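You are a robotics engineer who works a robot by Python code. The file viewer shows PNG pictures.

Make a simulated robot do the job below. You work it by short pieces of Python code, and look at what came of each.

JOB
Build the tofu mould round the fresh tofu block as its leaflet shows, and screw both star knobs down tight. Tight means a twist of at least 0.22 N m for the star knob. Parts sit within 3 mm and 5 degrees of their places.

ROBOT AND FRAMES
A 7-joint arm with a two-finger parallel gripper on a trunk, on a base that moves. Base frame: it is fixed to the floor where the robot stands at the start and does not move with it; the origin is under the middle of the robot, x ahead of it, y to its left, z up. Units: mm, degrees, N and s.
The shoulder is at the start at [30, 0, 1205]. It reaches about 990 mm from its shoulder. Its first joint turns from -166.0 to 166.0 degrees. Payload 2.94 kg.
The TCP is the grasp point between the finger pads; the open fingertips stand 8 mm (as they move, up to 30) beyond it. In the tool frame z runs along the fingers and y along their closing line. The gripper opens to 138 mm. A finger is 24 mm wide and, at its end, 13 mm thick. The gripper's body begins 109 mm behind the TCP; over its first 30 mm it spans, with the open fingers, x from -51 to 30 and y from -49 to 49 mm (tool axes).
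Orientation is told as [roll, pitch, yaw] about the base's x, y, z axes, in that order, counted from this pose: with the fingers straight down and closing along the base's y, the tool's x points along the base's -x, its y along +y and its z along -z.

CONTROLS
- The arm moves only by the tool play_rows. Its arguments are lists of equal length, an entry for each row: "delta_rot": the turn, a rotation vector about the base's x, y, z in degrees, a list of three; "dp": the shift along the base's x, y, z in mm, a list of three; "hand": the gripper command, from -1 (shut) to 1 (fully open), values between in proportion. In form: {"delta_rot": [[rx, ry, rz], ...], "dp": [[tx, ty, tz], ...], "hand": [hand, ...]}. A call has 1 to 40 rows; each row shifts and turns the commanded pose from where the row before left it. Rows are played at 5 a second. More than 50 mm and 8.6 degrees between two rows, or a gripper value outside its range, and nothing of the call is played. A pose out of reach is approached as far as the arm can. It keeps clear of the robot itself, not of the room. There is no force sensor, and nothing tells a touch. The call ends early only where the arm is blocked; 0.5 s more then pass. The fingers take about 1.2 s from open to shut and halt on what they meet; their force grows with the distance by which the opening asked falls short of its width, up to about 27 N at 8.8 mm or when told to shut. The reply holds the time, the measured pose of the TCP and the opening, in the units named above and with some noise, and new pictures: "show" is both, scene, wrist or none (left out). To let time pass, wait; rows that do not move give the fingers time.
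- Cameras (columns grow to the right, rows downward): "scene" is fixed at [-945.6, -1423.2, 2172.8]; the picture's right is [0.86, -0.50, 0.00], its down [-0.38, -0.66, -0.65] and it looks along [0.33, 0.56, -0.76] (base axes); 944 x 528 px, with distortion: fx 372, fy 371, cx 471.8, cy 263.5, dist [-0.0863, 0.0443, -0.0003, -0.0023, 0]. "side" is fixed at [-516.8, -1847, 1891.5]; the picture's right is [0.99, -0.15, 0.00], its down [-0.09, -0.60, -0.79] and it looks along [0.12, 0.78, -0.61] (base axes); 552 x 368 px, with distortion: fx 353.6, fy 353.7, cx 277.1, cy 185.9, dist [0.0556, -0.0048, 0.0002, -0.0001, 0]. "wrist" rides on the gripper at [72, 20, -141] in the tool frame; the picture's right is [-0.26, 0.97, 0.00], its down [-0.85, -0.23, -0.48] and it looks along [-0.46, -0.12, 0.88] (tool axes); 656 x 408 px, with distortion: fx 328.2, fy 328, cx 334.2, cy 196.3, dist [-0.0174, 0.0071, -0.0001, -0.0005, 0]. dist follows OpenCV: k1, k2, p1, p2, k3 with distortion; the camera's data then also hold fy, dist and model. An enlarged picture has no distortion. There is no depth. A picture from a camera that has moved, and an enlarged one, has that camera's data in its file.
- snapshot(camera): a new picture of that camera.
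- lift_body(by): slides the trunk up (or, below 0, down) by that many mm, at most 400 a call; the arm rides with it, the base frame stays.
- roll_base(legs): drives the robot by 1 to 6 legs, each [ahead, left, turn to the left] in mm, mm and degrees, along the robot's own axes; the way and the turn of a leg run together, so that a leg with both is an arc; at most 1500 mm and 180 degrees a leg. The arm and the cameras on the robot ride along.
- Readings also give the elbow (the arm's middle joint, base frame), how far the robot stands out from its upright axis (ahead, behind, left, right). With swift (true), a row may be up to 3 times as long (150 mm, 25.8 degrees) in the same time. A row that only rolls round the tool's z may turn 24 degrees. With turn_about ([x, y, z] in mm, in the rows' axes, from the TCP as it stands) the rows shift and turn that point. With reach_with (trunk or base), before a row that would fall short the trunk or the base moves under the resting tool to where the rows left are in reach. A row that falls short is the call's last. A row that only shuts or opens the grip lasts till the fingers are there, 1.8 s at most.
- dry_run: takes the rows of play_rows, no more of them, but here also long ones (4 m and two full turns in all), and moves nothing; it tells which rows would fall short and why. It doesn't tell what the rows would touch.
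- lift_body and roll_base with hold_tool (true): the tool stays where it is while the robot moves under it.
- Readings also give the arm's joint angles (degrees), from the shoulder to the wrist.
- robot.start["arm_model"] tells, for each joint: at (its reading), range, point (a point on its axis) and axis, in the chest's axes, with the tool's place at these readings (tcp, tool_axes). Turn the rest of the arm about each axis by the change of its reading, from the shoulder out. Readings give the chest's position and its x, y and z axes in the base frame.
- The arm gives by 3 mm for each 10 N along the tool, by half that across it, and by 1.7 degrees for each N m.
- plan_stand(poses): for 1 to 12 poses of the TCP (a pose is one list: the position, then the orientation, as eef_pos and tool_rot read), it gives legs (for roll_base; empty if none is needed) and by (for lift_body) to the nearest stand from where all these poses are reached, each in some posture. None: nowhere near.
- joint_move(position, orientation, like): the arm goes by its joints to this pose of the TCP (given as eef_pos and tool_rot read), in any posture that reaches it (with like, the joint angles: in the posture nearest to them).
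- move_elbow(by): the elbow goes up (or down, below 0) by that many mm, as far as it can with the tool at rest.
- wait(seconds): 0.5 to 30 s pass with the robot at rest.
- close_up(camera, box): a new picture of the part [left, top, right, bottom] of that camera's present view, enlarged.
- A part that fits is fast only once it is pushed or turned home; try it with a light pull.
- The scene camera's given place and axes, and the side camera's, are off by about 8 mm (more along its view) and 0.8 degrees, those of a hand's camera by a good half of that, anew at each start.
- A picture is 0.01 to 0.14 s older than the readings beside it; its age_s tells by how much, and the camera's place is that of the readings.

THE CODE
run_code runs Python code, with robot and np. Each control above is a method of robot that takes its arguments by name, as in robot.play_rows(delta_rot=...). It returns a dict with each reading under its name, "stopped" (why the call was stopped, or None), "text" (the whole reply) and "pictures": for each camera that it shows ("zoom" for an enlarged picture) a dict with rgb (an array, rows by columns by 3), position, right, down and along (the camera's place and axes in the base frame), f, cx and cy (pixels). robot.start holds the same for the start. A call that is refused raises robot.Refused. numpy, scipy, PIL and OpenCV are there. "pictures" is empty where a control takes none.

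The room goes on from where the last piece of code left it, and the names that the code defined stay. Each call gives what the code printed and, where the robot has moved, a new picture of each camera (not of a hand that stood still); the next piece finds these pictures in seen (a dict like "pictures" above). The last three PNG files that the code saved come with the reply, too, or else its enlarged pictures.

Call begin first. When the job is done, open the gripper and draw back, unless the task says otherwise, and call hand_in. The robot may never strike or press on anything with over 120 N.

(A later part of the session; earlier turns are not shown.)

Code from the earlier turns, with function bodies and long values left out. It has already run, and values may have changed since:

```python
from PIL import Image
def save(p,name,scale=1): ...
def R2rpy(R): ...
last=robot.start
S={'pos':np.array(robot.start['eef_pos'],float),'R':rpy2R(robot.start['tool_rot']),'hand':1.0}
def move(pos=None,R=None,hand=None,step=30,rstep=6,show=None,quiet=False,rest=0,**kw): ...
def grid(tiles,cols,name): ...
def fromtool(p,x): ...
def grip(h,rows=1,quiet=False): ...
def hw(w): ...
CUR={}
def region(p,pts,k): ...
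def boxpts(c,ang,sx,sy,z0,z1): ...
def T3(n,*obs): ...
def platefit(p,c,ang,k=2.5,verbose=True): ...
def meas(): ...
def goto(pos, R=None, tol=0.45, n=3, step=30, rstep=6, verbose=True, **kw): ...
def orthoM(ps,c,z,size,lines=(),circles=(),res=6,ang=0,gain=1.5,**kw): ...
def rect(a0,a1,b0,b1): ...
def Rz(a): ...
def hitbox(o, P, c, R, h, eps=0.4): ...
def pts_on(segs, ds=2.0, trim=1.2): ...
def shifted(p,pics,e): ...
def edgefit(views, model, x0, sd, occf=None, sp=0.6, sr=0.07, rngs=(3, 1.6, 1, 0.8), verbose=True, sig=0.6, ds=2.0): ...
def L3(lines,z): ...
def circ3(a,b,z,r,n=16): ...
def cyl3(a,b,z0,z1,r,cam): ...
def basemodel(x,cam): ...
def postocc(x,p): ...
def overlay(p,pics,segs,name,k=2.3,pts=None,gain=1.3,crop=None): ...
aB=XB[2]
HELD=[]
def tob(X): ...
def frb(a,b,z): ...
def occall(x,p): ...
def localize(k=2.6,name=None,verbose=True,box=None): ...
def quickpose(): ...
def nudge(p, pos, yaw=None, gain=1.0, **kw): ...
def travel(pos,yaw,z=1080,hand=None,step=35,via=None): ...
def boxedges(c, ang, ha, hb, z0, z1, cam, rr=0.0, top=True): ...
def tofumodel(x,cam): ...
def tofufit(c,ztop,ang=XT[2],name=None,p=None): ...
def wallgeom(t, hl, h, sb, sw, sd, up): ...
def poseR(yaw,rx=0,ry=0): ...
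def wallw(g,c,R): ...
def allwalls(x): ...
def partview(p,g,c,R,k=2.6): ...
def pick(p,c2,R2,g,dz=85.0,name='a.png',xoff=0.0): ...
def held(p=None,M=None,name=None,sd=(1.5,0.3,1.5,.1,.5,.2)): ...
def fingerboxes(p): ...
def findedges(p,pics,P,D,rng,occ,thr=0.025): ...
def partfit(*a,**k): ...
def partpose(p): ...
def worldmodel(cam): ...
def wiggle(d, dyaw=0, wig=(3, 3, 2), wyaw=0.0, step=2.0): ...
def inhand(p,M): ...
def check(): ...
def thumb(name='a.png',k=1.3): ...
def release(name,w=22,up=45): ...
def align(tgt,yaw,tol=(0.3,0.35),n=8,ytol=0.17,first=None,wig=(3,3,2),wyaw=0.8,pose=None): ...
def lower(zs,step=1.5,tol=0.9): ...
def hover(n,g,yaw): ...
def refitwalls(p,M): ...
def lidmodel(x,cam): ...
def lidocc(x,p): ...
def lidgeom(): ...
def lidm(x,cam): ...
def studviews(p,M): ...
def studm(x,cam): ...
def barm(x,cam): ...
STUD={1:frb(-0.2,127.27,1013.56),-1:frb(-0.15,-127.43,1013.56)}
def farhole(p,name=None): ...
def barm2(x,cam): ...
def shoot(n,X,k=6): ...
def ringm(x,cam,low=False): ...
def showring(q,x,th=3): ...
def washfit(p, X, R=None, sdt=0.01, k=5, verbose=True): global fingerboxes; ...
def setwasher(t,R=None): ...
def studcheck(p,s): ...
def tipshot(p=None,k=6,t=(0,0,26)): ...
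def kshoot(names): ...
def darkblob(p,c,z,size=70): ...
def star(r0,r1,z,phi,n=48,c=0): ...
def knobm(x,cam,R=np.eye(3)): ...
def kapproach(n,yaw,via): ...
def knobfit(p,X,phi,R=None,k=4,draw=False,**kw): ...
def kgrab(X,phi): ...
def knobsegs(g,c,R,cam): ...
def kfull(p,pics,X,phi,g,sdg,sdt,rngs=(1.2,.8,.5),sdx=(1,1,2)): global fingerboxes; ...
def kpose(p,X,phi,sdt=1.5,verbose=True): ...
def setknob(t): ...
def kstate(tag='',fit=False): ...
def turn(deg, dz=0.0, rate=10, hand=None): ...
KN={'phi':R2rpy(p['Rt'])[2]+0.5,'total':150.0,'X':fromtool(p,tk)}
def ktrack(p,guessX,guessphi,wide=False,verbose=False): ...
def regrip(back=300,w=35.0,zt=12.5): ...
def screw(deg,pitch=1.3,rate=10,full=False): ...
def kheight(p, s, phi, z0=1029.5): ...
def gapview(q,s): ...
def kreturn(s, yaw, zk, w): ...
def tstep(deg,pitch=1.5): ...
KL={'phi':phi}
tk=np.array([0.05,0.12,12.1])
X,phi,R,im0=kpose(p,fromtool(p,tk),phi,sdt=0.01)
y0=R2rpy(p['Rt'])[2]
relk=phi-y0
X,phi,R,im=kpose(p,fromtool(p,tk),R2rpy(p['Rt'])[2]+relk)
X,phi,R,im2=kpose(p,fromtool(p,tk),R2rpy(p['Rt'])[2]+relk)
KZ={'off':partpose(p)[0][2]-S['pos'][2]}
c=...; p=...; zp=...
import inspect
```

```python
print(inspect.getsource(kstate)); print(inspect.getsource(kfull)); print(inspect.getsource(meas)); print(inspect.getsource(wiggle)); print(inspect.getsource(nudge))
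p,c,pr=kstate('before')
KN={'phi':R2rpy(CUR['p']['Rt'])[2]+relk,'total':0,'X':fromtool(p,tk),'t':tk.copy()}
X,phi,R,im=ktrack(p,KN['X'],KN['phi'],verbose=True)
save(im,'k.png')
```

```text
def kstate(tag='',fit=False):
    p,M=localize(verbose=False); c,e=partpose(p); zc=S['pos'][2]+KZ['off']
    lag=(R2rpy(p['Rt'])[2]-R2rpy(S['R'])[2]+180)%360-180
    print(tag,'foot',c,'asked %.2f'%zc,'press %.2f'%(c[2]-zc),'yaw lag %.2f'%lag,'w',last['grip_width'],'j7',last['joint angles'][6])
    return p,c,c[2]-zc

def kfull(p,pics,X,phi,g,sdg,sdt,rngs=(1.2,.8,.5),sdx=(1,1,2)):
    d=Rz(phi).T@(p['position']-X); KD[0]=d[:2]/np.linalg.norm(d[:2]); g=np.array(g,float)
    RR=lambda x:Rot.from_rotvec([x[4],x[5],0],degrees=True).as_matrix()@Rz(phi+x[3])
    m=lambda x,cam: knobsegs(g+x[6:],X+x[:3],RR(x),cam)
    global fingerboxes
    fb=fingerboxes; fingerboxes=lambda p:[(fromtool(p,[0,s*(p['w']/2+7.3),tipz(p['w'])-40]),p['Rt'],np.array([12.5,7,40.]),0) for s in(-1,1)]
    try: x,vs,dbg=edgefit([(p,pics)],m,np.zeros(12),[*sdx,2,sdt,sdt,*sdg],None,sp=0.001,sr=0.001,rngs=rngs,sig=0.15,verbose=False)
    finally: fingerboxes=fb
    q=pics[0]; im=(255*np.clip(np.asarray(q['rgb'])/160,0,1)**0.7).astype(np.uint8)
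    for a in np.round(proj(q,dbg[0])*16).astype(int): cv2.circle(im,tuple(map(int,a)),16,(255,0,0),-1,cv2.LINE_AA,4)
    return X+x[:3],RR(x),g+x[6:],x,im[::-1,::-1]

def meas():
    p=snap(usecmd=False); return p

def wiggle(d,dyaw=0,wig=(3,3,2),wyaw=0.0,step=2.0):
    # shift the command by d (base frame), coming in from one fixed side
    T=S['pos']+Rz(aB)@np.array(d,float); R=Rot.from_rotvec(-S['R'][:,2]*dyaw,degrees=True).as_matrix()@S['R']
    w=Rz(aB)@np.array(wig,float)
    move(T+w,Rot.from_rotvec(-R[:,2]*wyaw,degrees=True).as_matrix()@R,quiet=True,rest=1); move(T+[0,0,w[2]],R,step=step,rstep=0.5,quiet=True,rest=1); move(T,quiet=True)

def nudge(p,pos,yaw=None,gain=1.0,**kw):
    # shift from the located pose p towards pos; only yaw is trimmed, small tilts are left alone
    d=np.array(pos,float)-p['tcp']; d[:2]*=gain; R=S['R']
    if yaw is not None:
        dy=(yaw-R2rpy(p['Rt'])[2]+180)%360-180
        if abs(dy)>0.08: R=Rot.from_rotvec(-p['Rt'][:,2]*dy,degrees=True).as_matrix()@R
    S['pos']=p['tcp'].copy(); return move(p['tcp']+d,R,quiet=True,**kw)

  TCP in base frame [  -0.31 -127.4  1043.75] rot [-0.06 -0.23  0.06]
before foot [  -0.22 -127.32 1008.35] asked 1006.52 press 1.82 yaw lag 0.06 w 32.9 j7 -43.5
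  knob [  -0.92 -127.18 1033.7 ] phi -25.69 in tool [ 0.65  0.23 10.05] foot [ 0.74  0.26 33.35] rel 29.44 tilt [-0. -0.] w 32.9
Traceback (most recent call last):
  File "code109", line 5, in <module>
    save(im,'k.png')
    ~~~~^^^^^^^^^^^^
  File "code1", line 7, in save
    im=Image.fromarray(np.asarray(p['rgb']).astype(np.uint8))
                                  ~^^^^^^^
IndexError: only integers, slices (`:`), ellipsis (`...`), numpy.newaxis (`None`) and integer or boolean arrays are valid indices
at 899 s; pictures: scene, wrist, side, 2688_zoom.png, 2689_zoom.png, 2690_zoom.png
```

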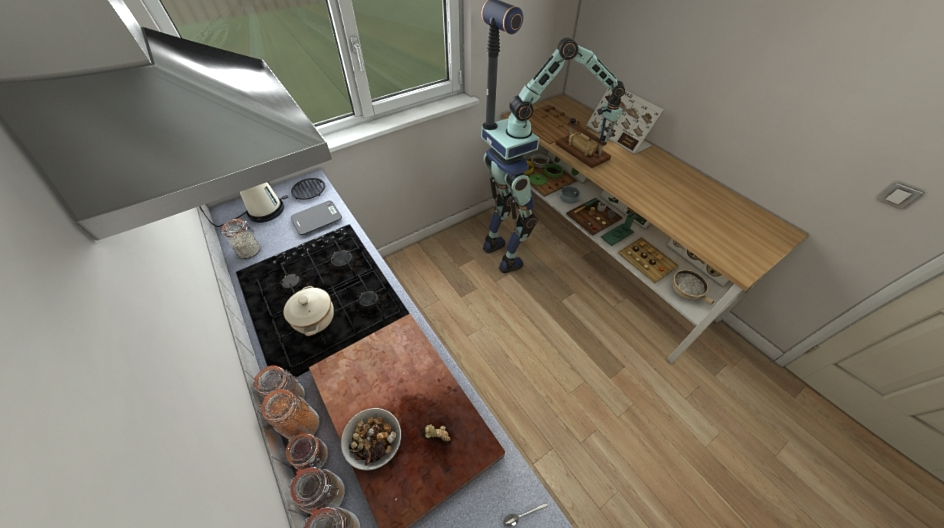

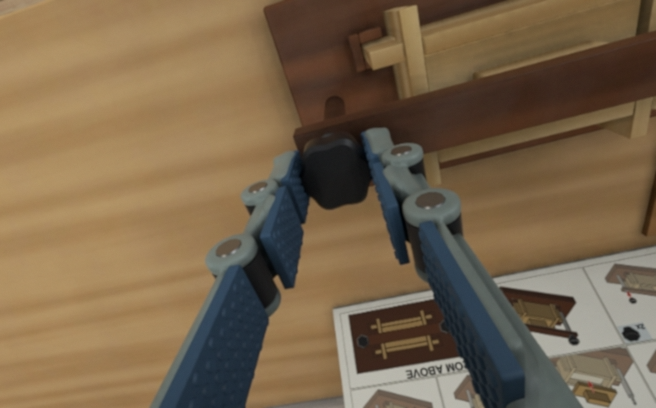

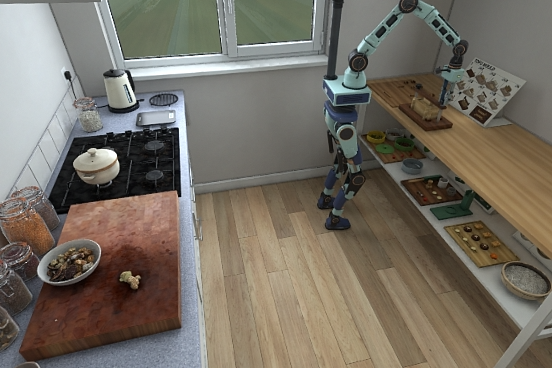

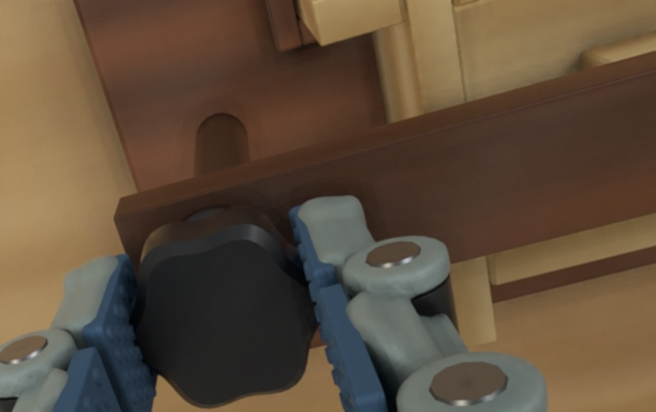

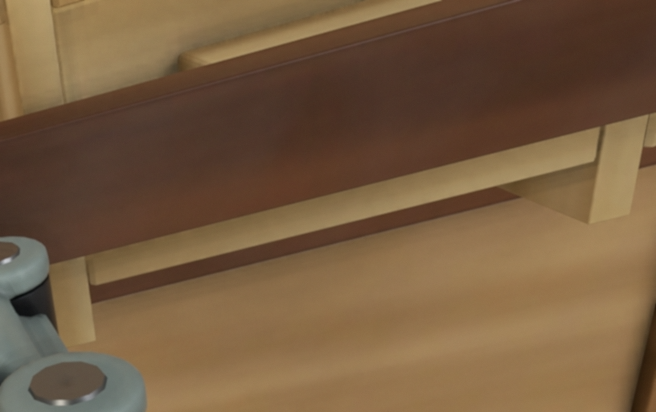

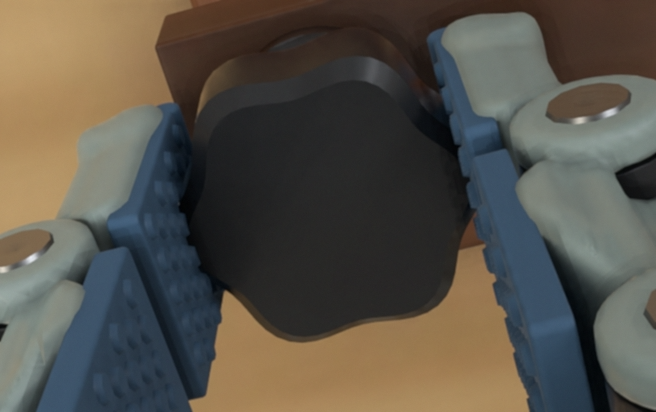

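```python
def sv(im,name='k.png'): Image.fromarray(np.ascontiguousarray(im).astype(np.uint8)).save(name)
KN['phi']=phi
for d,dz in((20,0),(40,0),(60,0),(60,0)):
    turn(-d,dz,rate=8); p,c,pr=kstate('t%d'%d)
    lag=(R2rpy(p['Rt'])[2]-R2rpy(S['R'])[2]+180)%360-180
    KN['phi']-=d; KN['total']+=d
    if lag>0.5: break
X,phi,R,im=ktrack(p,fromtool(p,tk),KN['phi'],verbose=True); sv(im)
```

```text
TCP in base frame [  -0.4  -127.42 1043.85] rot [ -0.    -0.32 -20.08]
t20 foot [  -0.22 -127.36 1008.45] asked 1006.52 press 1.92 yaw lag -0.08 w 32.9 j7 -25.6
  TCP in base frame [  -0.35 -127.31 1043.63] rot [  0.1   -0.29 -59.84]
t40 foot [  -0.13 -127.33 1008.23] asked 1006.52 press 1.70 yaw lag 0.16 w 32.9 j7 9.9
  TCP in base frame [  -0.09 -127.38 1043.8 ] rot [   0.06    0.04 -120.3 ]
t60 foot [   0.08 -127.39 1008.4 ] asked 1006.52 press 1.88 yaw lag -0.30 w 32.9 j7 62.3
  TCP in base frame [  -0.1  -127.43 1042.79] rot [ -0.07   0.05 179.72]
t60 foot [  -0.02 -127.5  1007.39] asked 1006.52 press 0.86 yaw lag -0.28 w 32.9 j7 114.6
  knob [   0.66 -127.7  1032.77] phi -205.70 in tool [ 0.75  0.28 10.01] foot [ 0.72  0.31 33.31] rel 29.77 tilt [0. 0.] w 32.9
at 908 s; pictures: scene, wrist, side, k.png
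```

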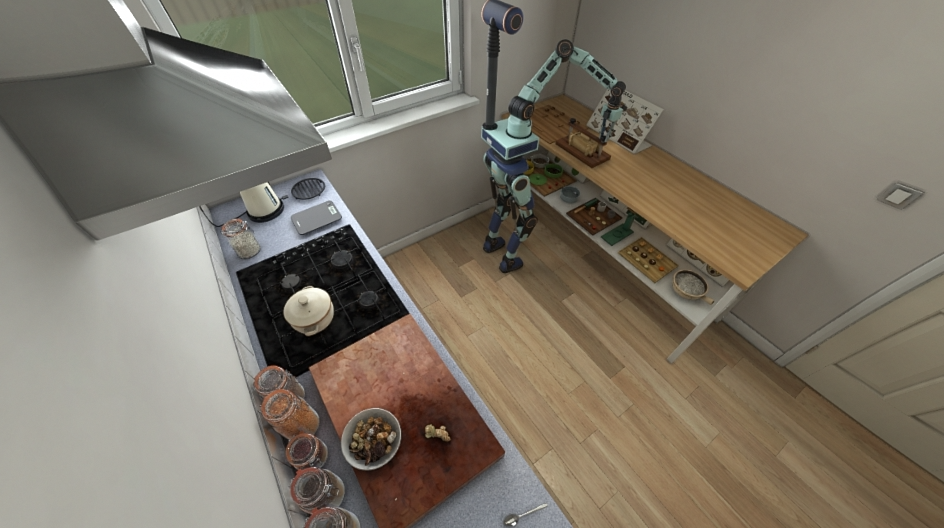

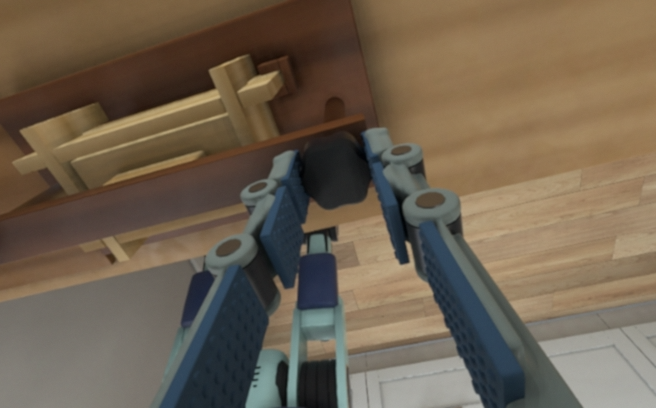

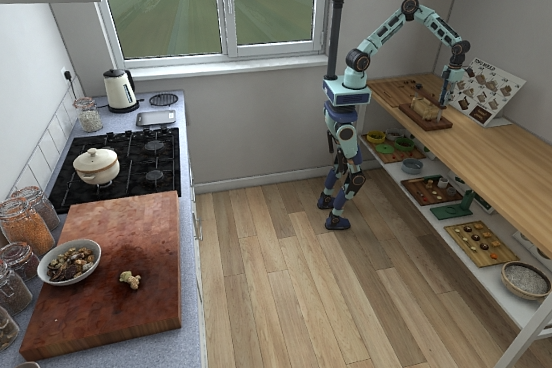

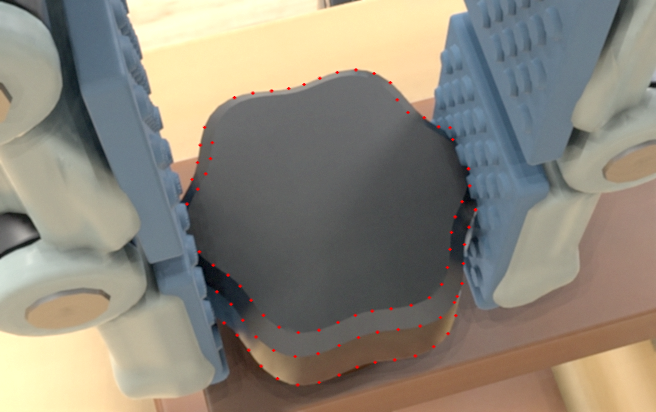

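```python
turn(-30,0,rate=8); KN['phi']-=30; KN['total']+=30; p,c,pr=kstate('t30')
z0=c[2]
move(S['pos']+[0,0,pr+2.5],step=1.5,quiet=True,rest=1); p,c,pr=kstate('pull')
X,phi,R,im=ktrack(p,fromtool(p,tk),KN['phi'],verbose=True); sv(im)
```

```text
TCP in base frame [  -0.12 -127.53 1043.12] rot [ -0.06   0.21 149.97]
t30 foot [  -0.01 -127.7  1007.72] asked 1006.52 press 1.19 yaw lag -0.03 w 32.9 j7 141.3
  TCP in base frame [  -0.15 -127.56 1043.15] rot [ -0.16   0.23 150.01]
pull foot [   0.01 -127.67 1007.75] asked 1010.22 press -2.46 yaw lag 0.01 w 32.9 j7 141.1
  knob [   0.08 -127.77 1031.39] phi -235.23 in tool [ 0.26  0.1  11.77] foot [ 0.16  0.17 35.07] rel 29.95 tilt [-0. -0.] w 32.9
at 911 s; pictures: scene, wrist, side, k.png
```

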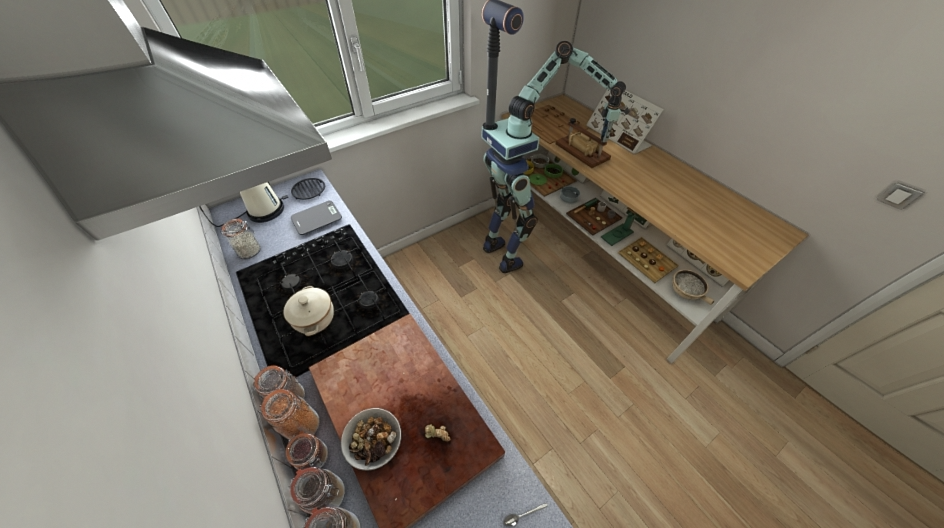

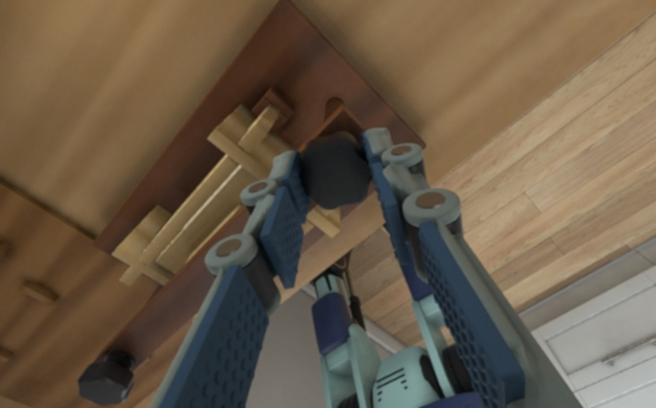

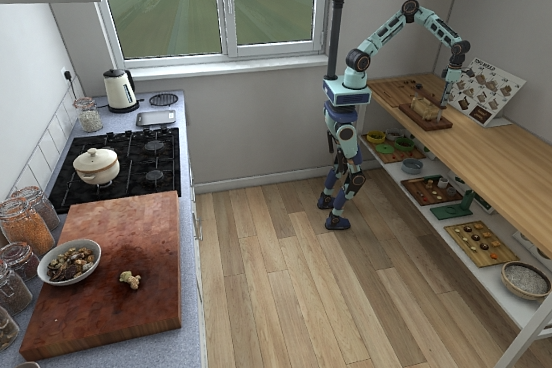

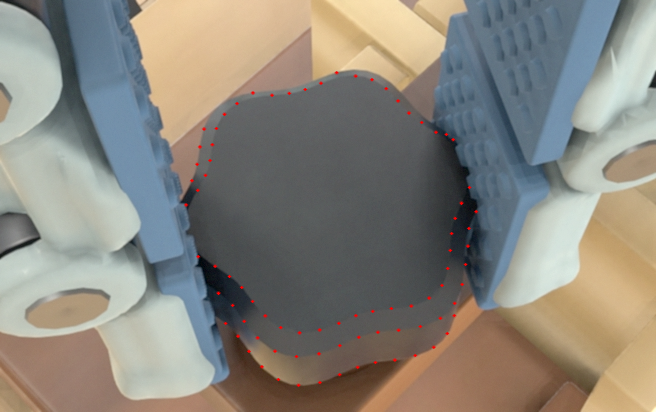

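```python
move(S['pos']+[0,0,pr],step=1.5,quiet=True); KN['phi']=phi
HELD[:]=[]
def cycle(s,back=300,w=26,zt=12.3):
    grip(hw(52),2,quiet=True); turn(back,rate=20)
    for k in range(5):
        p,M=localize(verbose=False)
        zf,ph,im=kheight(p,s,KN['phi'],KN['zf']+23.3); KN['phi']=ph
        if k==0: KN['zf']=zf
        d=np.array([*STUD[s][:2],KN['zf']+23.3+zt])-p['tcp']
        rel=(ph-R2rpy(p['Rt'])[2])%60-30
        print('   open: foot %.2f phi %.2f rel-30 %.2f'%(zf,ph,rel),'d',d)
        if np.abs(d[:2]).max()<0.45 and abs(d[2])<0.8: break
        wiggle(Rz(aB).T@d*[.7,.7,1],wig=(2,2,1))
    if abs(rel)>0.7: turn(rel,rate=5)
    grip(hw(42),2,quiet=True); grip(hw(w),3,quiet=True)
    print('   closed w',last['grip_width'],'j7',last['joint angles'][6]); sv(im); return im
def lagnow(full=True):
    p=localize(verbose=False)[0] if full else meas()
    return (R2rpy(p['Rt'])[2]-R2rpy(S['R'])[2]+180)%360-180,p
def stroke(deg,pitch=1.45,rate=10):
    turn(-deg,-pitch*deg/360,rate=rate); KN['phi']-=deg; KN['total']+=deg; KN['zf']-=pitch*deg/360
    lag,p=lagnow(); X,ph,R,im=ktrack(p,fromtool(p,[0.2,0.1,12]),KN['phi'])
    enc=(last['tool_rot'][2]-R2rpy(S['R'])[2]+180)%360-180
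    print('  total %.0f lag %.2f enc %.2f rel-30 %.2f'%(KN['total'],lag,enc,(ph-R2rpy(p['Rt'])[2])%60-30),'dz %.2f'%(p['tcp'][2]-S['pos'][2]),'w',last['grip_width'],'j7',last['joint angles'][6]); sv(im)
    return lag,ph
KN['zf']=1007.7
cycle(-1)
print(last.keys())
```

```text
TCP in base frame [  -0.59 -128.14 1044.13] rot [-0.32  0.06 89.75]
   open: foot 1007.84 phi -235.34 rel-30 0.10 d [ 0.38  0.74 -0.7 ]
  TCP in base frame [  -0.53 -127.08 1043.  ] rot [-0.28  0.04 89.74]
   open: foot 1007.87 phi -235.33 rel-30 0.12 d [ 0.41 -0.32  0.44]
   closed w 32.9 j7 -123.2
dict_keys(['stopped', 'text', 'time', 'eef_pos', 'tool_rot', 'grip_width', 'joint angles', 'elbow', "joints allow a turn about the tool's z of", 'trunk travel left (down, up)', 'robot x, y, heading', 'stands out', 'chest position', 'chest axes', 'pictures'])
at 921 s; pictures: scene, wrist, side, k.png
```

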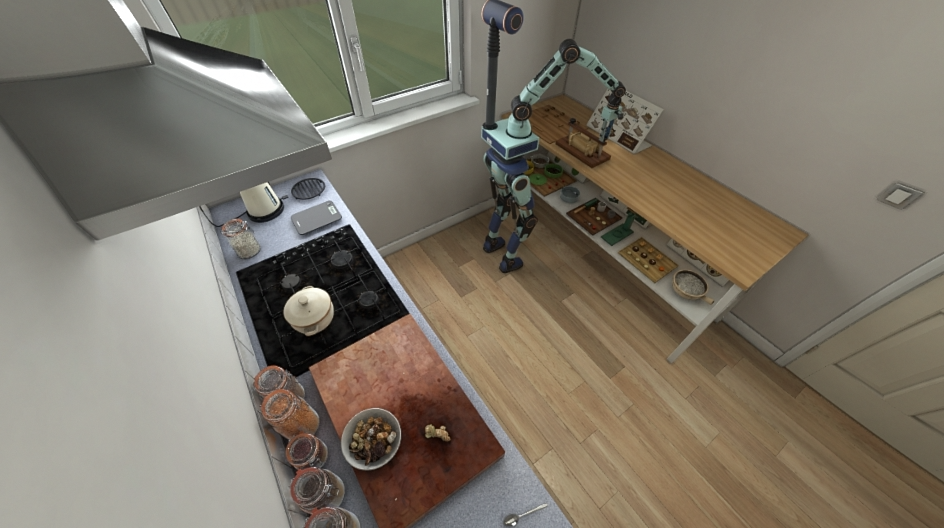

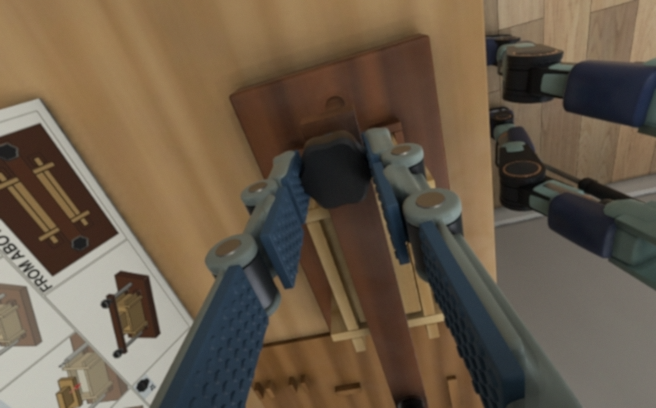

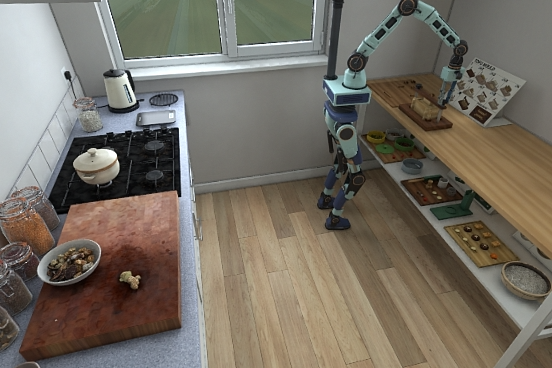

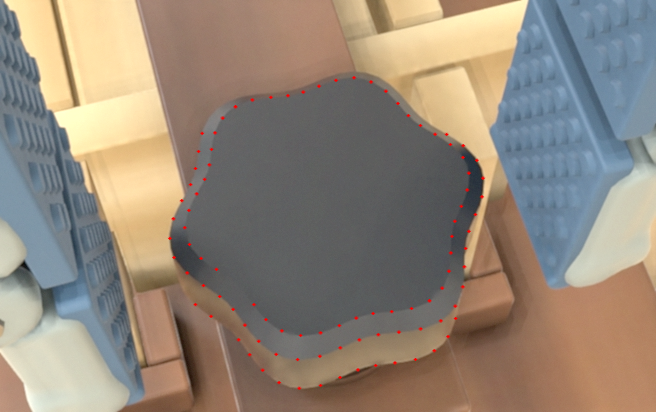

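```python
ok=True
for c_ in range(2):
    for k in range(3):
        lag,ph=stroke(100)
        if lag>0.5 or last['grip_width']>33.6: ok=False; break
    if not ok: break
    cycle(-1)
```

```text
TCP in base frame [   0.28 -127.45 1042.5 ] rot [ -0.27   0.01 -10.09]
  total 310 lag -0.09 enc -0.21 rel-30 -0.21 dz 0.37 w 32.9 j7 -34.2
  TCP in base frame [  -0.27 -128.04 1042.07] rot [  -0.18    0.07 -110.15]
  total 410 lag -0.15 enc -0.11 rel-30 -0.37 dz 0.34 w 32.9 j7 53.5
  TCP in base frame [  -0.52 -127.21 1041.81] rot [ -0.25   0.05 149.98]
  total 510 lag -0.02 enc -0.11 rel-30 -0.24 dz 0.49 w 32.9 j7 141.0
  TCP in base frame [  -0.55 -127.13 1042.99] rot [-0.08  0.12 89.71]
   open: foot 1006.96 phi -535.32 rel-30 0.15 d [ 0.43 -0.27 -0.43]
   closed w 32.9 j7 -123.3
  TCP in base frame [   0.2  -127.51 1042.44] rot [ -0.09   0.05 -10.15]
  total 610 lag -0.15 enc -0.21 rel-30 -0.35 dz 1.52 w 32.9 j7 -33.7
  TCP in base frame [  -0.33 -128.01 1041.92] rot [  -0.04    0.12 -110.01]
  total 710 lag -0.01 enc -0.01 rel-30 -0.14 dz 1.40 w 32.9 j7 53.7
  TCP in base frame [  -0.45 -127.19 1041.88] rot [ -0.13   0.09 149.88]
  total 810 lag -0.12 enc -0.31 rel-30 -0.11 dz 1.77 w 32.9 j7 140.9
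  TCP in base frame [  -0.23 -127.22 1042.98] rot [ 0.06  0.01 89.88]
   open: foot 1005.73 phi -835.13 rel-30 0.18 d [ 0.1  -0.21 -1.65]
  TCP in base frame [  -0.65 -127.63 1041.48] rot [ 0.04  0.01 89.84]
   open: foot 1005.71 phi -835.18 rel-30 0.17 d [ 0.48  0.24 -0.15]
  TCP in base frame [   0.58 -127.62 1041.59] rot [ 0.07  0.04 89.84]
   open: foot 1005.80 phi -835.19 rel-30 0.16 d [-0.75  0.13 -0.26]
  TCP in base frame [   0.08 -127.31 1040.52] rot [ 0.06  0.03 89.84]
   open: foot 1005.78 phi -835.15 rel-30 0.21 d [-0.21 -0.14  0.81]
  TCP in base frame [  -0.26 -127.7  1042.19] rot [ 0.09  0.01 89.84]
   open: foot 1005.73 phi -835.17 rel-30 0.18 d [ 0.09  0.28 -0.86]
   closed w 33.0 j7 -123.2
at 965 s; pictures: scene, wrist, side, k.png
```

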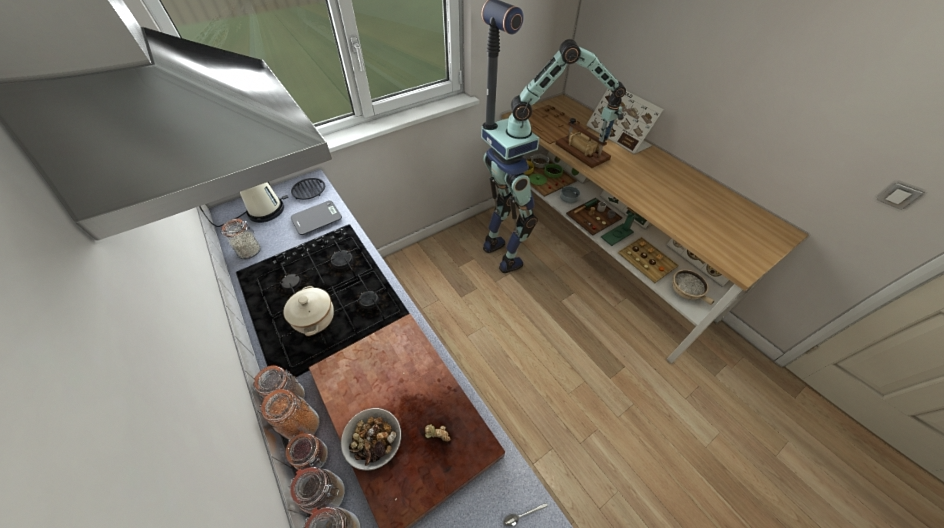

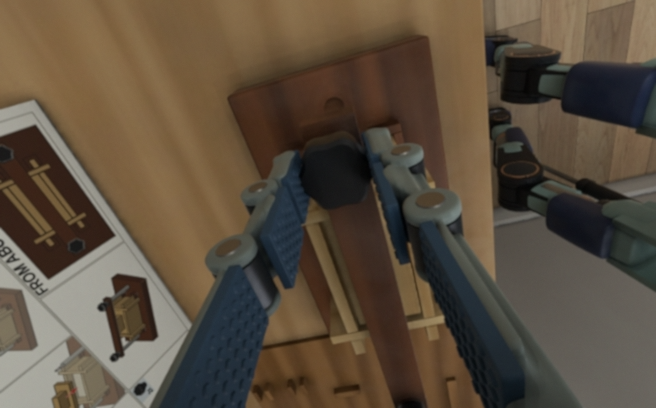

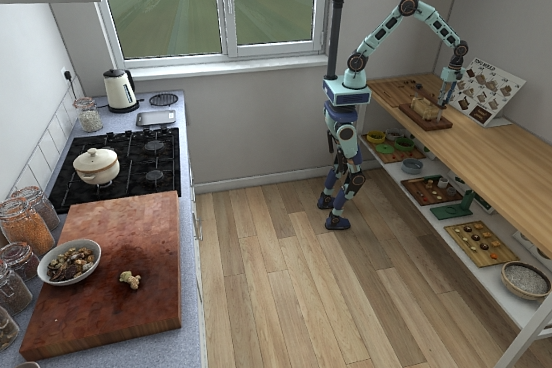

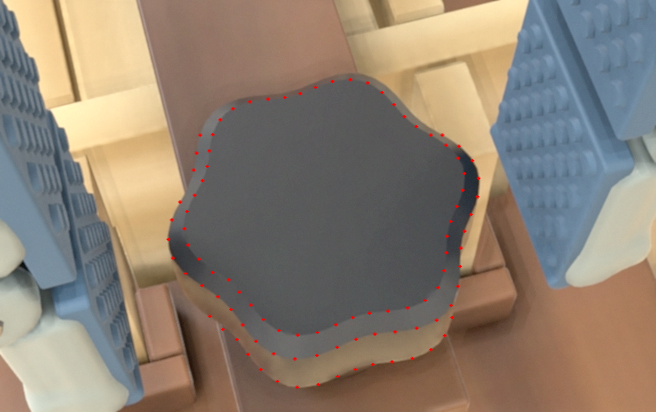

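```python
ok=True
for c_ in range(2):
    for k in range(5):
        lag,ph=stroke(60,pitch=1.3)
        if lag>0.4 or last['grip_width']>33.5: ok=False; break
    if not ok: break
    cycle(-1,w=22)
```

```text
TCP in base frame [  -0.01 -127.32 1040.3 ] rot [-0.04 -0.06 29.97]
  total 870 lag -0.03 enc -0.01 rel-30 0.07 dz 2.52 w 33.0 j7 -69.7
  TCP in base frame [  -0.04 -127.43 1040.09] rot [ -0.04  -0.09 -29.98]
  total 930 lag 0.02 enc -0.01 rel-30 -0.07 dz 2.53 w 33.0 j7 -17.1
  TCP in base frame [  -0.09 -127.55 1040.38] rot [  0.05  -0.08 -89.97]
  total 990 lag 0.03 enc -0.01 rel-30 -0.08 dz 3.03 w 33.0 j7 36.1
  TCP in base frame [  -0.29 -127.5  1039.74] rot [  -0.03   -0.03 -150.06]
  total 1050 lag -0.06 enc -0.11 rel-30 -0.23 dz 2.61 w 33.0 j7 88.0
  TCP in base frame [  -0.24 -127.38 1039.6 ] rot [ -0.11   0.01 149.87]
  total 1110 lag -0.13 enc -0.21 rel-30 -0.26 dz 2.69 w 33.0 j7 141.0
  TCP in base frame [   0.05 -126.98 1040.78] rot [ 0.06  0.02 89.72]
   open: foot 1004.82 phi -1135.37 rel-30 0.09 d [-0.16 -0.47 -0.36]
  TCP in base frame [  -0.17 -127.44 1040.36] rot [ 0.06  0.   89.69]
   open: foot 1004.78 phi -1135.32 rel-30 0.18 d [0.02 0.01 0.05]
   closed w 32.5 j7 -123.0
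  TCP in base frame [  -0.11 -127.35 1040.03] rot [-0.01 -0.08 29.86]
  total 1170 lag -0.14 enc -0.21 rel-30 -0.38 dz 3.70 w 32.5 j7 -69.5
  TCP in base frame [  -0.23 -127.5  1039.84] rot [  0.09  -0.17 -29.98]
  total 1230 lag 0.02 enc -0.01 rel-30 -0.56 dz 3.73 w 32.5 j7 -17.1
  TCP in base frame [  -0.11 -127.71 1039.95] rot [  0.07   0.08 -90.15]
  total 1290 lag -0.15 enc -0.11 rel-30 -0.67 dz 4.05 w 32.5 j7 35.3
  TCP in base frame [  -0.35 -127.56 1039.31] rot [  -0.1     0.05 -150.14]
  total 1350 lag -0.14 enc -0.11 rel-30 -0.63 dz 3.62 w 32.5 j7 88.2
  TCP in base frame [  -0.3  -127.45 1039.22] rot [ -0.13   0.01 150.11]
  total 1410 lag 0.11 enc -0.01 rel-30 -0.32 dz 3.76 w 32.5 j7 140.8
  TCP in base frame [  -0.2  -127.72 1040.72] rot [-0.25  0.12 89.79]
   open: foot 1003.72 phi -1435.10 rel-30 0.29 d [ 0.03  0.29 -1.4 ]
  TCP in base frame [  -0.58 -127.47 1039.12] rot [-0.25  0.12 89.76]
   open: foot 1003.67 phi -1435.18 rel-30 0.25 d [0.42 0.07 0.2 ]
   closed w 32.6 j7 -123.2
at 1007 s; pictures: scene, wrist, side, k.png
```

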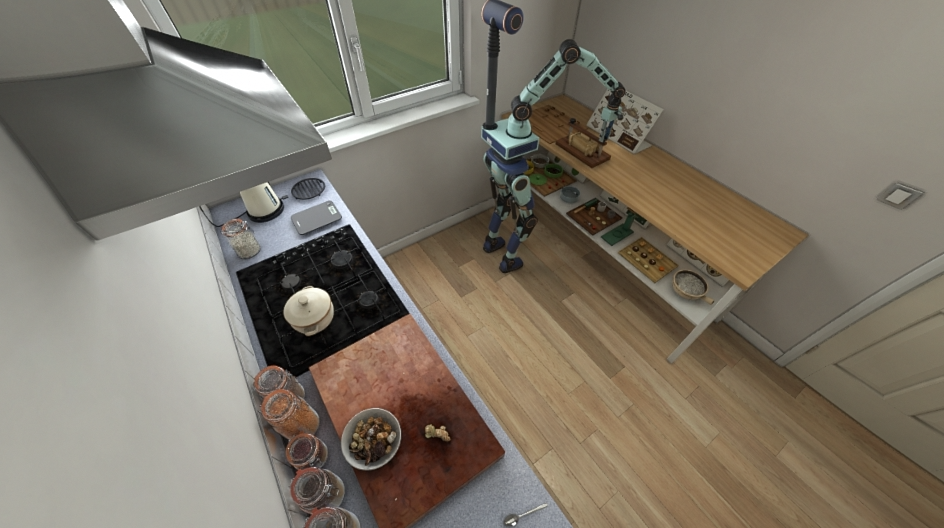

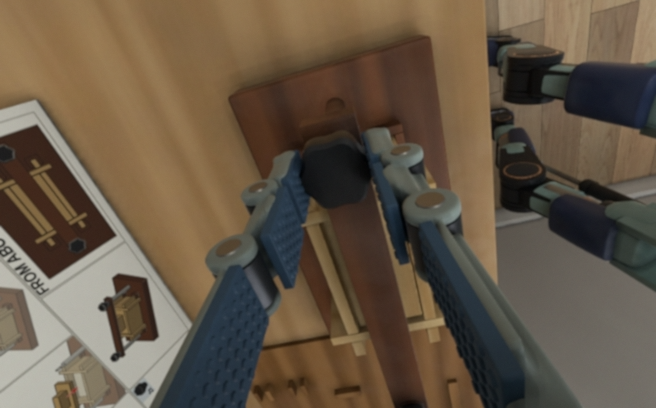

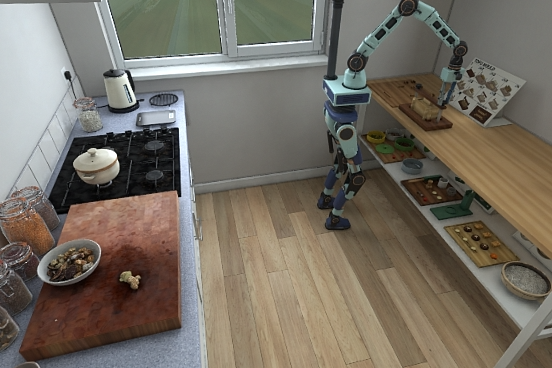

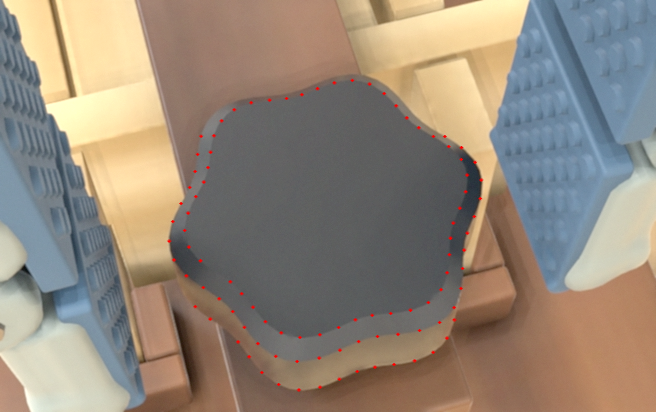

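```python
print(S['pos'],CUR['p']['tcp'],last['eef_pos'])
for k in range(14):
    lag,ph=stroke(20,pitch=1.0,rate=7)
    if lag>0.5 or last['grip_width']>33.3: break
```

```text
[ 710.61 -125.94 1034.06] [ 710.3  -126.56 1039.12] [711.0, -126.0, 1039.2]
  TCP in base frame [  -0.18 -127.05 1038.94] rot [-0.29  0.16 70.21]
  total 1430 lag 0.21 enc 0.09 rel-30 0.27 dz 4.94 w 32.6 j7 -105.5
  TCP in base frame [  -0.14 -127.17 1039.05] rot [-0.28  0.14 50.15]
  total 1450 lag 0.15 enc 0.09 rel-30 0.28 dz 5.10 w 32.6 j7 -87.5
  TCP in base frame [  -0.   -127.25 1038.95] rot [-0.23  0.1  30.15]
  total 1470 lag 0.15 enc 0.09 rel-30 0.39 dz 5.05 w 32.6 j7 -69.5
  TCP in base frame [  -0.02 -127.32 1039.  ] rot [-0.25  0.12 10.17]
  total 1490 lag 0.17 enc -0.01 rel-30 0.17 dz 5.16 w 32.6 j7 -52.3
  TCP in base frame [   0.18 -127.32 1039.  ] rot [-0.31  0.19 -9.57]
  total 1510 lag 0.43 enc 0.29 rel-30 0.01 dz 5.22 w 32.6 j7 -34.6
  TCP in base frame [  -0.06 -127.4  1038.94] rot [ -0.28  -0.08 -29.78]
  total 1530 lag 0.22 enc 0.09 rel-30 0.09 dz 5.21 w 32.6 j7 -16.7
  TCP in base frame [  -0.03 -127.69 1038.87] rot [ -0.25   0.   -49.87]
  total 1550 lag 0.13 enc 0.19 rel-30 0.17 dz 5.20 w 32.6 j7 1.1
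  TCP in base frame [  -0.1  -127.69 1038.95] rot [ -0.14   0.1  -69.59]
  total 1570 lag 0.41 enc 0.29 rel-30 -0.21 dz 5.34 w 32.6 j7 17.6
  TCP in base frame [   0.14 -128.18 1039.24] rot [ -0.26   0.02 -89.54]
  total 1590 lag 0.46 enc 0.39 rel-30 4.96 dz 5.68 w 37.0 j7 35.3
at 1020 s; pictures: scene, wrist, side, k.png
```

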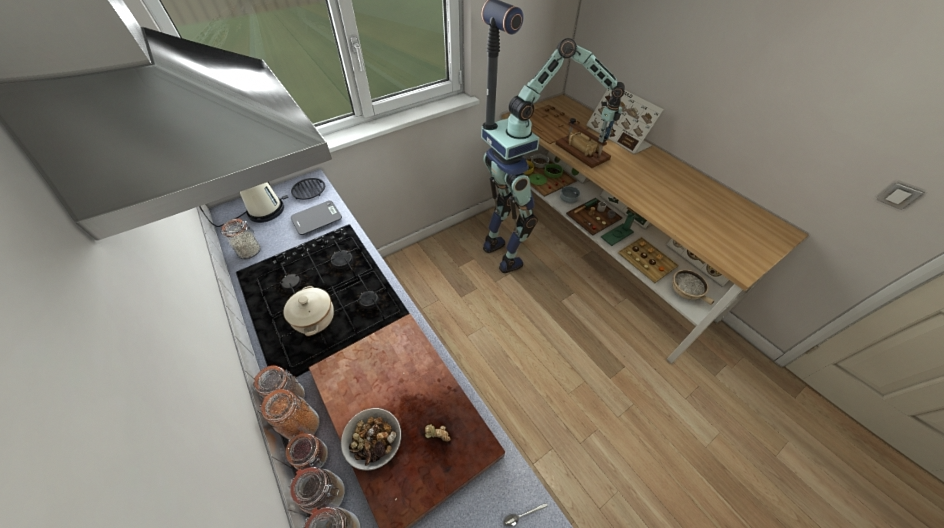

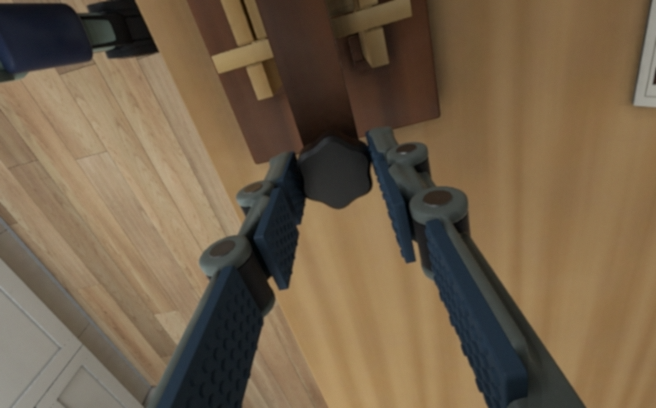

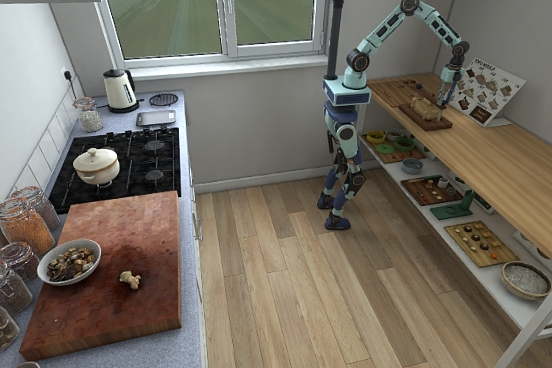

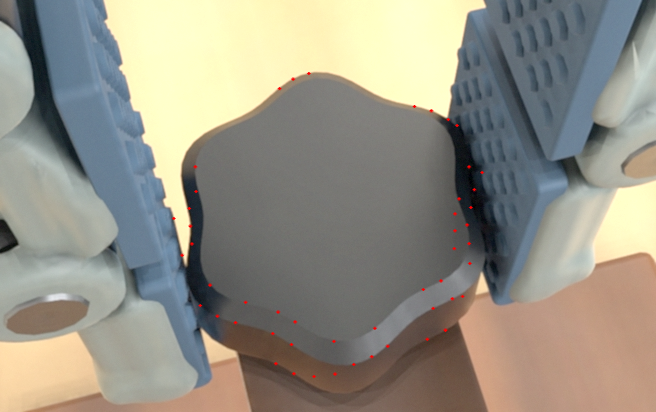

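```python
def yawavg(n=4):
    e=[];v=[]
    for i in range(n):
        l,p=lagq(); v.append(l); e.append((last['tool_rot'][2]-R2rpy(S['R'])[2]+180)%360-180)
    return np.mean(v),np.mean(e),p
import io,contextlib
def lagq():
    with contextlib.redirect_stdout(io.StringIO()): return lagnow()
a=yawavg(); print('loaded',a[:2],last['grip_width'],a[2]['tcp'])
grip(hw(52),3,quiet=True)
b=yawavg(); print('open',b[:2],last['grip_width'],b[2]['tcp'])
p=b[2]; X,ph,R,im=ktrack(p,[*STUD[-1][:2],1026.8],KN['phi']+18,wide=True,verbose=True)
zf,ph,im=kheight(p,-1,ph,1026.8); print(zf,ph,KN['phi']); KN['total']-=ph-KN['phi']; KN['phi']=ph; sv(im)
```

```text
loaded (np.float64(0.4129961121931913), np.float64(0.39058502919741045)) 37.0 [ 710.87 -127.18 1038.94]
open (np.float64(-0.1805249797313877), np.float64(-0.3094149708026066)) 52.5 [ 710.9  -127.15 1039.14]
  knob [   0.02 -127.35 1027.03] phi -1594.26 in tool [ 0.82  0.04 12.1 ] foot [ 0.93  0.02 35.4 ] rel -8.89 tilt [ 0. -0.] w 52.5
1003.6645995374311 -1594.334534002381 -1615.1803990722074
at 1026 s; pictures: scene, wrist, side, k.png
```

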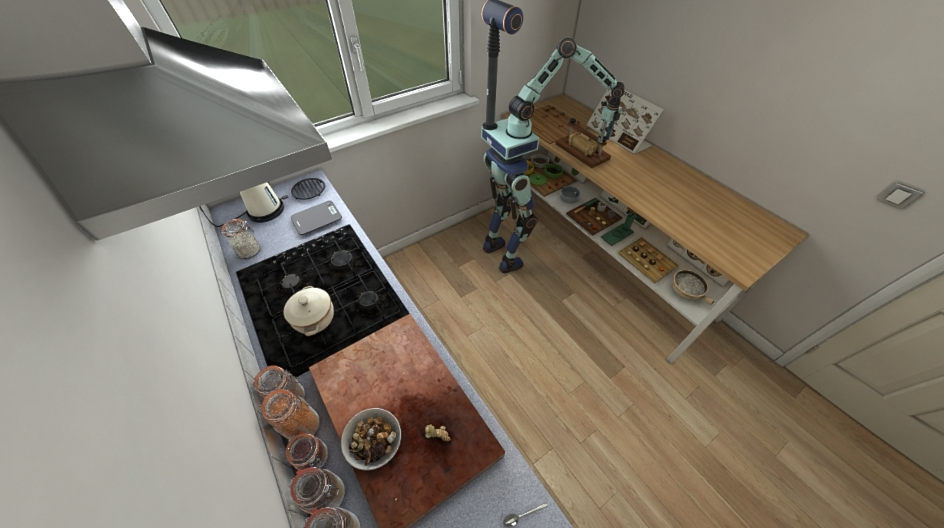

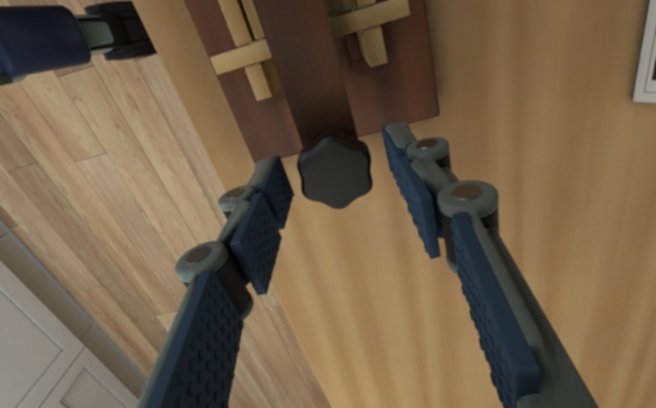

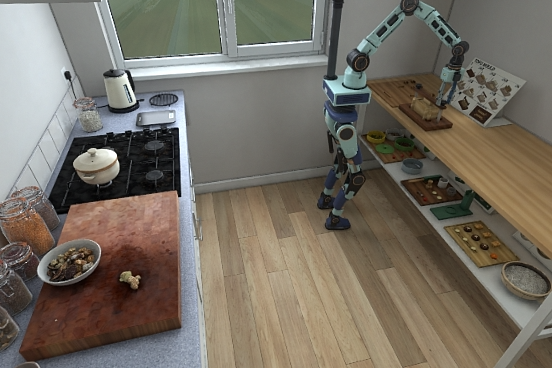

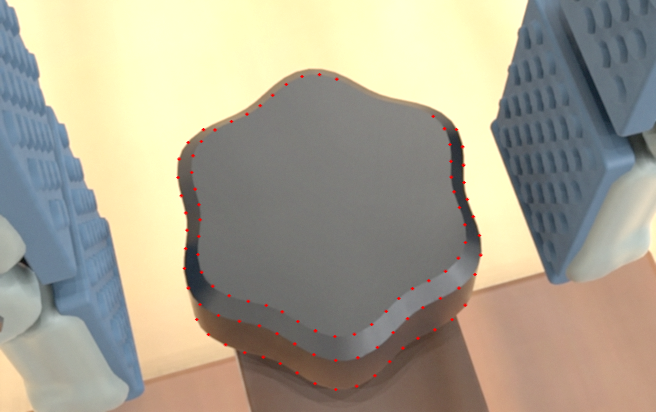

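```python
def torquetest(s,steps=(1,1,2,2,3,3)):
    with contextlib.redirect_stdout(io.StringIO()): p,M=localize(verbose=False)
    zf,ph,im=kheight(p,s,KN['phi'],1026.8); KN['phi']=ph
    rel=(ph-R2rpy(p['Rt'])[2])%60   # 30 = flats
    t=(rel-30)%60
    if t>45: t-=60
    turn(t+3,rate=10); turn(-3,rate=3)
    f=yawavg(3); p=f[2]; print('free lag %.2f enc %.2f'%f[:2],'d',np.array([*STUD[s][:2],1039.2])-p['tcp'],'phi %.2f foot %.2f'%(ph,zf),'j7',last['joint angles'][6])
    grip(hw(42),2,quiet=True); grip(hw(20),3,quiet=True)
    g=yawavg(2); print('closed lag %.2f enc %.2f'%g[:2],'w',last['grip_width'])
    tot=0
    for d in steps:
        turn(-d,0,rate=2); tot+=d; g=yawavg(2); p=g[2]
        X,ph2,R,im=ktrack(p,[*STUD[s][:2],1026.9],KN['phi']); 
        print('  turned %d lag %.2f enc %.2f -> %.2f Nm'%(tot,g[0],g[1],((g[0]-f[0])+(g[1]-f[1]))/2/1.7),'knob moved %.2f'%(ph-ph2),'w',last['grip_width']); KN['phi']=ph2
    grip(hw(52),3,quiet=True); b=yawavg(3); p=b[2]
    zf,ph2,im=kheight(p,s,KN['phi'],1026.8); KN['phi']=ph2
    print('open lag %.2f enc %.2f; spring %.2f Nm'%(b[0],b[1],((g[0]-b[0])+(g[1]-b[1]))/2/1.7),'knob moved %.2f foot %.2f'%(ph-ph2,zf)); sv(im)
torquetest(-1)
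```

```text
free lag -0.12 enc -0.15 d [0.36 0.23 0.35] phi -1594.33 foot 1003.68 j7 17.7
closed lag -0.07 enc -0.15 w 32.8
  turned 1 lag 0.76 enc 0.70 -> 0.51 Nm knob moved 0.49 w 32.8
  turned 2 lag 1.17 enc 1.10 -> 0.75 Nm knob moved 0.70 w 33.0
  turned 4 lag 0.94 enc 0.90 -> 0.62 Nm knob moved 0.63 w 33.6
  turned 6 lag 1.12 enc 1.05 -> 0.72 Nm knob moved 0.40 w 33.7
  turned 9 lag 1.07 enc 1.05 -> 0.70 Nm knob moved 0.04 w 35.3
  turned 12 lag 0.73 enc 0.70 -> 0.50 Nm knob moved 0.22 w 35.7
open lag -0.27 enc -0.45; spring 0.63 Nm knob moved -0.12 foot 1003.43
at 1047 s; pictures: scene, wrist, side, k.png
```

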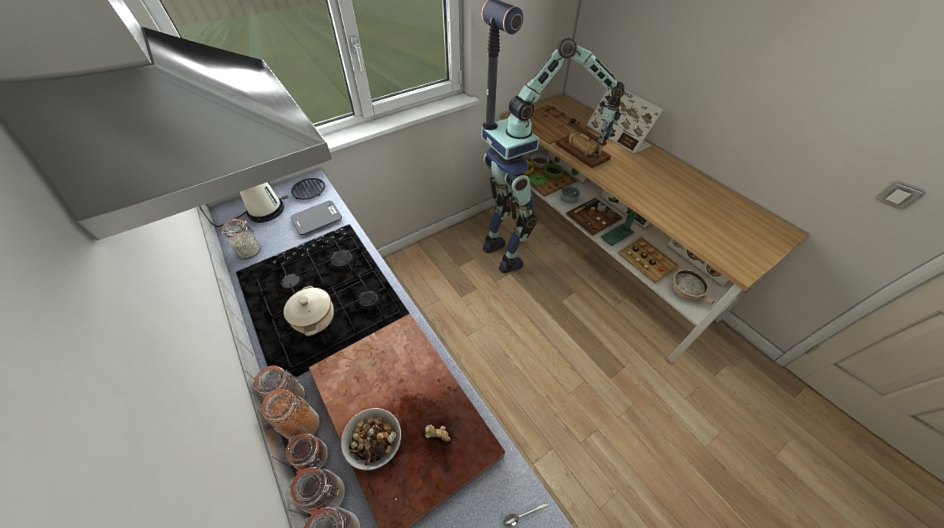

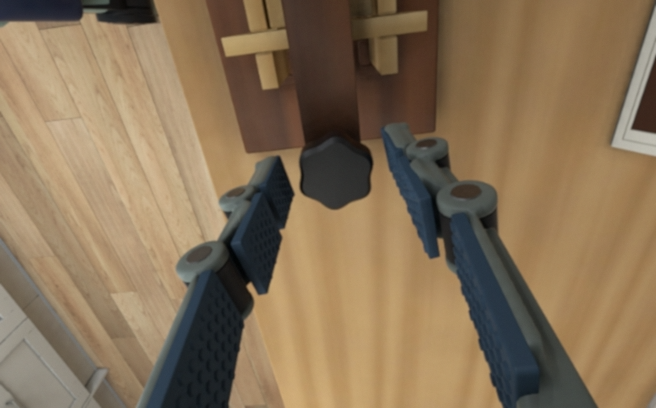

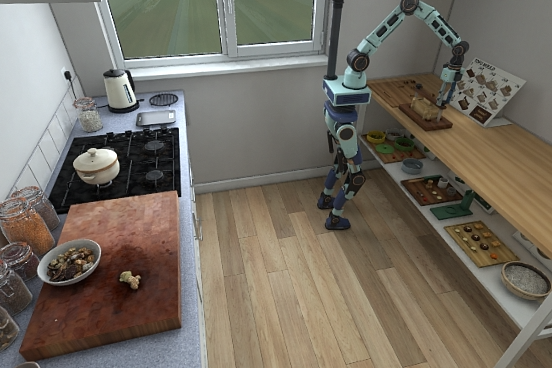

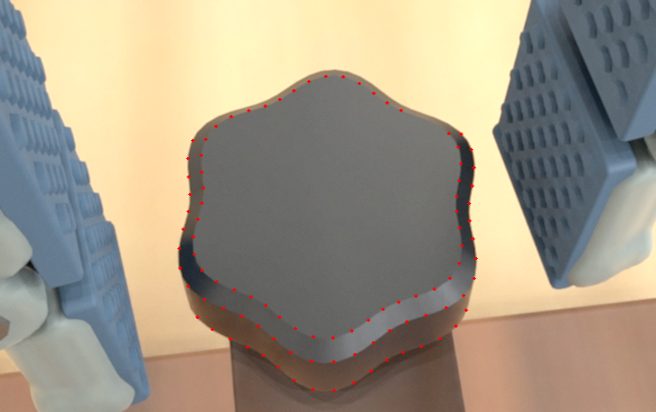

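```python
KR={'phi':KN['phi']}
p,M=localize(verbose=False); S['pos']=p['tcp'].copy()
move([*S['pos'][:2],1088],step=10,quiet=True)
y=R2rpy(S['R'])[2]; print(y); turn(aB-y,rate=15)
print(last['joint angles'],last['eef_pos'],S['pos'])
move([*STUD[1][:2],1088],[0,0,aB],hand=hw(54),step=15,rstep=4,quiet=True)
move([*STUD[1][:2],1026.8+32],step=8,quiet=True)
p,M=localize(verbose=False); 
KN['phi']=KL['phi']; zf,ph,im=kheight(p,1,KN['phi'],1026.8); print(zf,ph,ph%60); sv(im)
```

```text
TCP in base frame [  -0.31 -127.79 1038.9 ] rot [ -0.01  -0.07 -81.23]
-76.15010891059556
[12.1, 27.5, -22.0, 95.3, 11.5, 59.1, -42.5] [710.5, -126.6, 1087.8] [ 710.6  -126.86 1088.  ]
  TCP in base frame [  -0.95  127.53 1059.26] rot [ 0.02  0.07 -0.17]
1003.7017689360966 -1679.066808015932 0.9331919840678893
at 1056 s; pictures: scene, wrist, side, k.png
```

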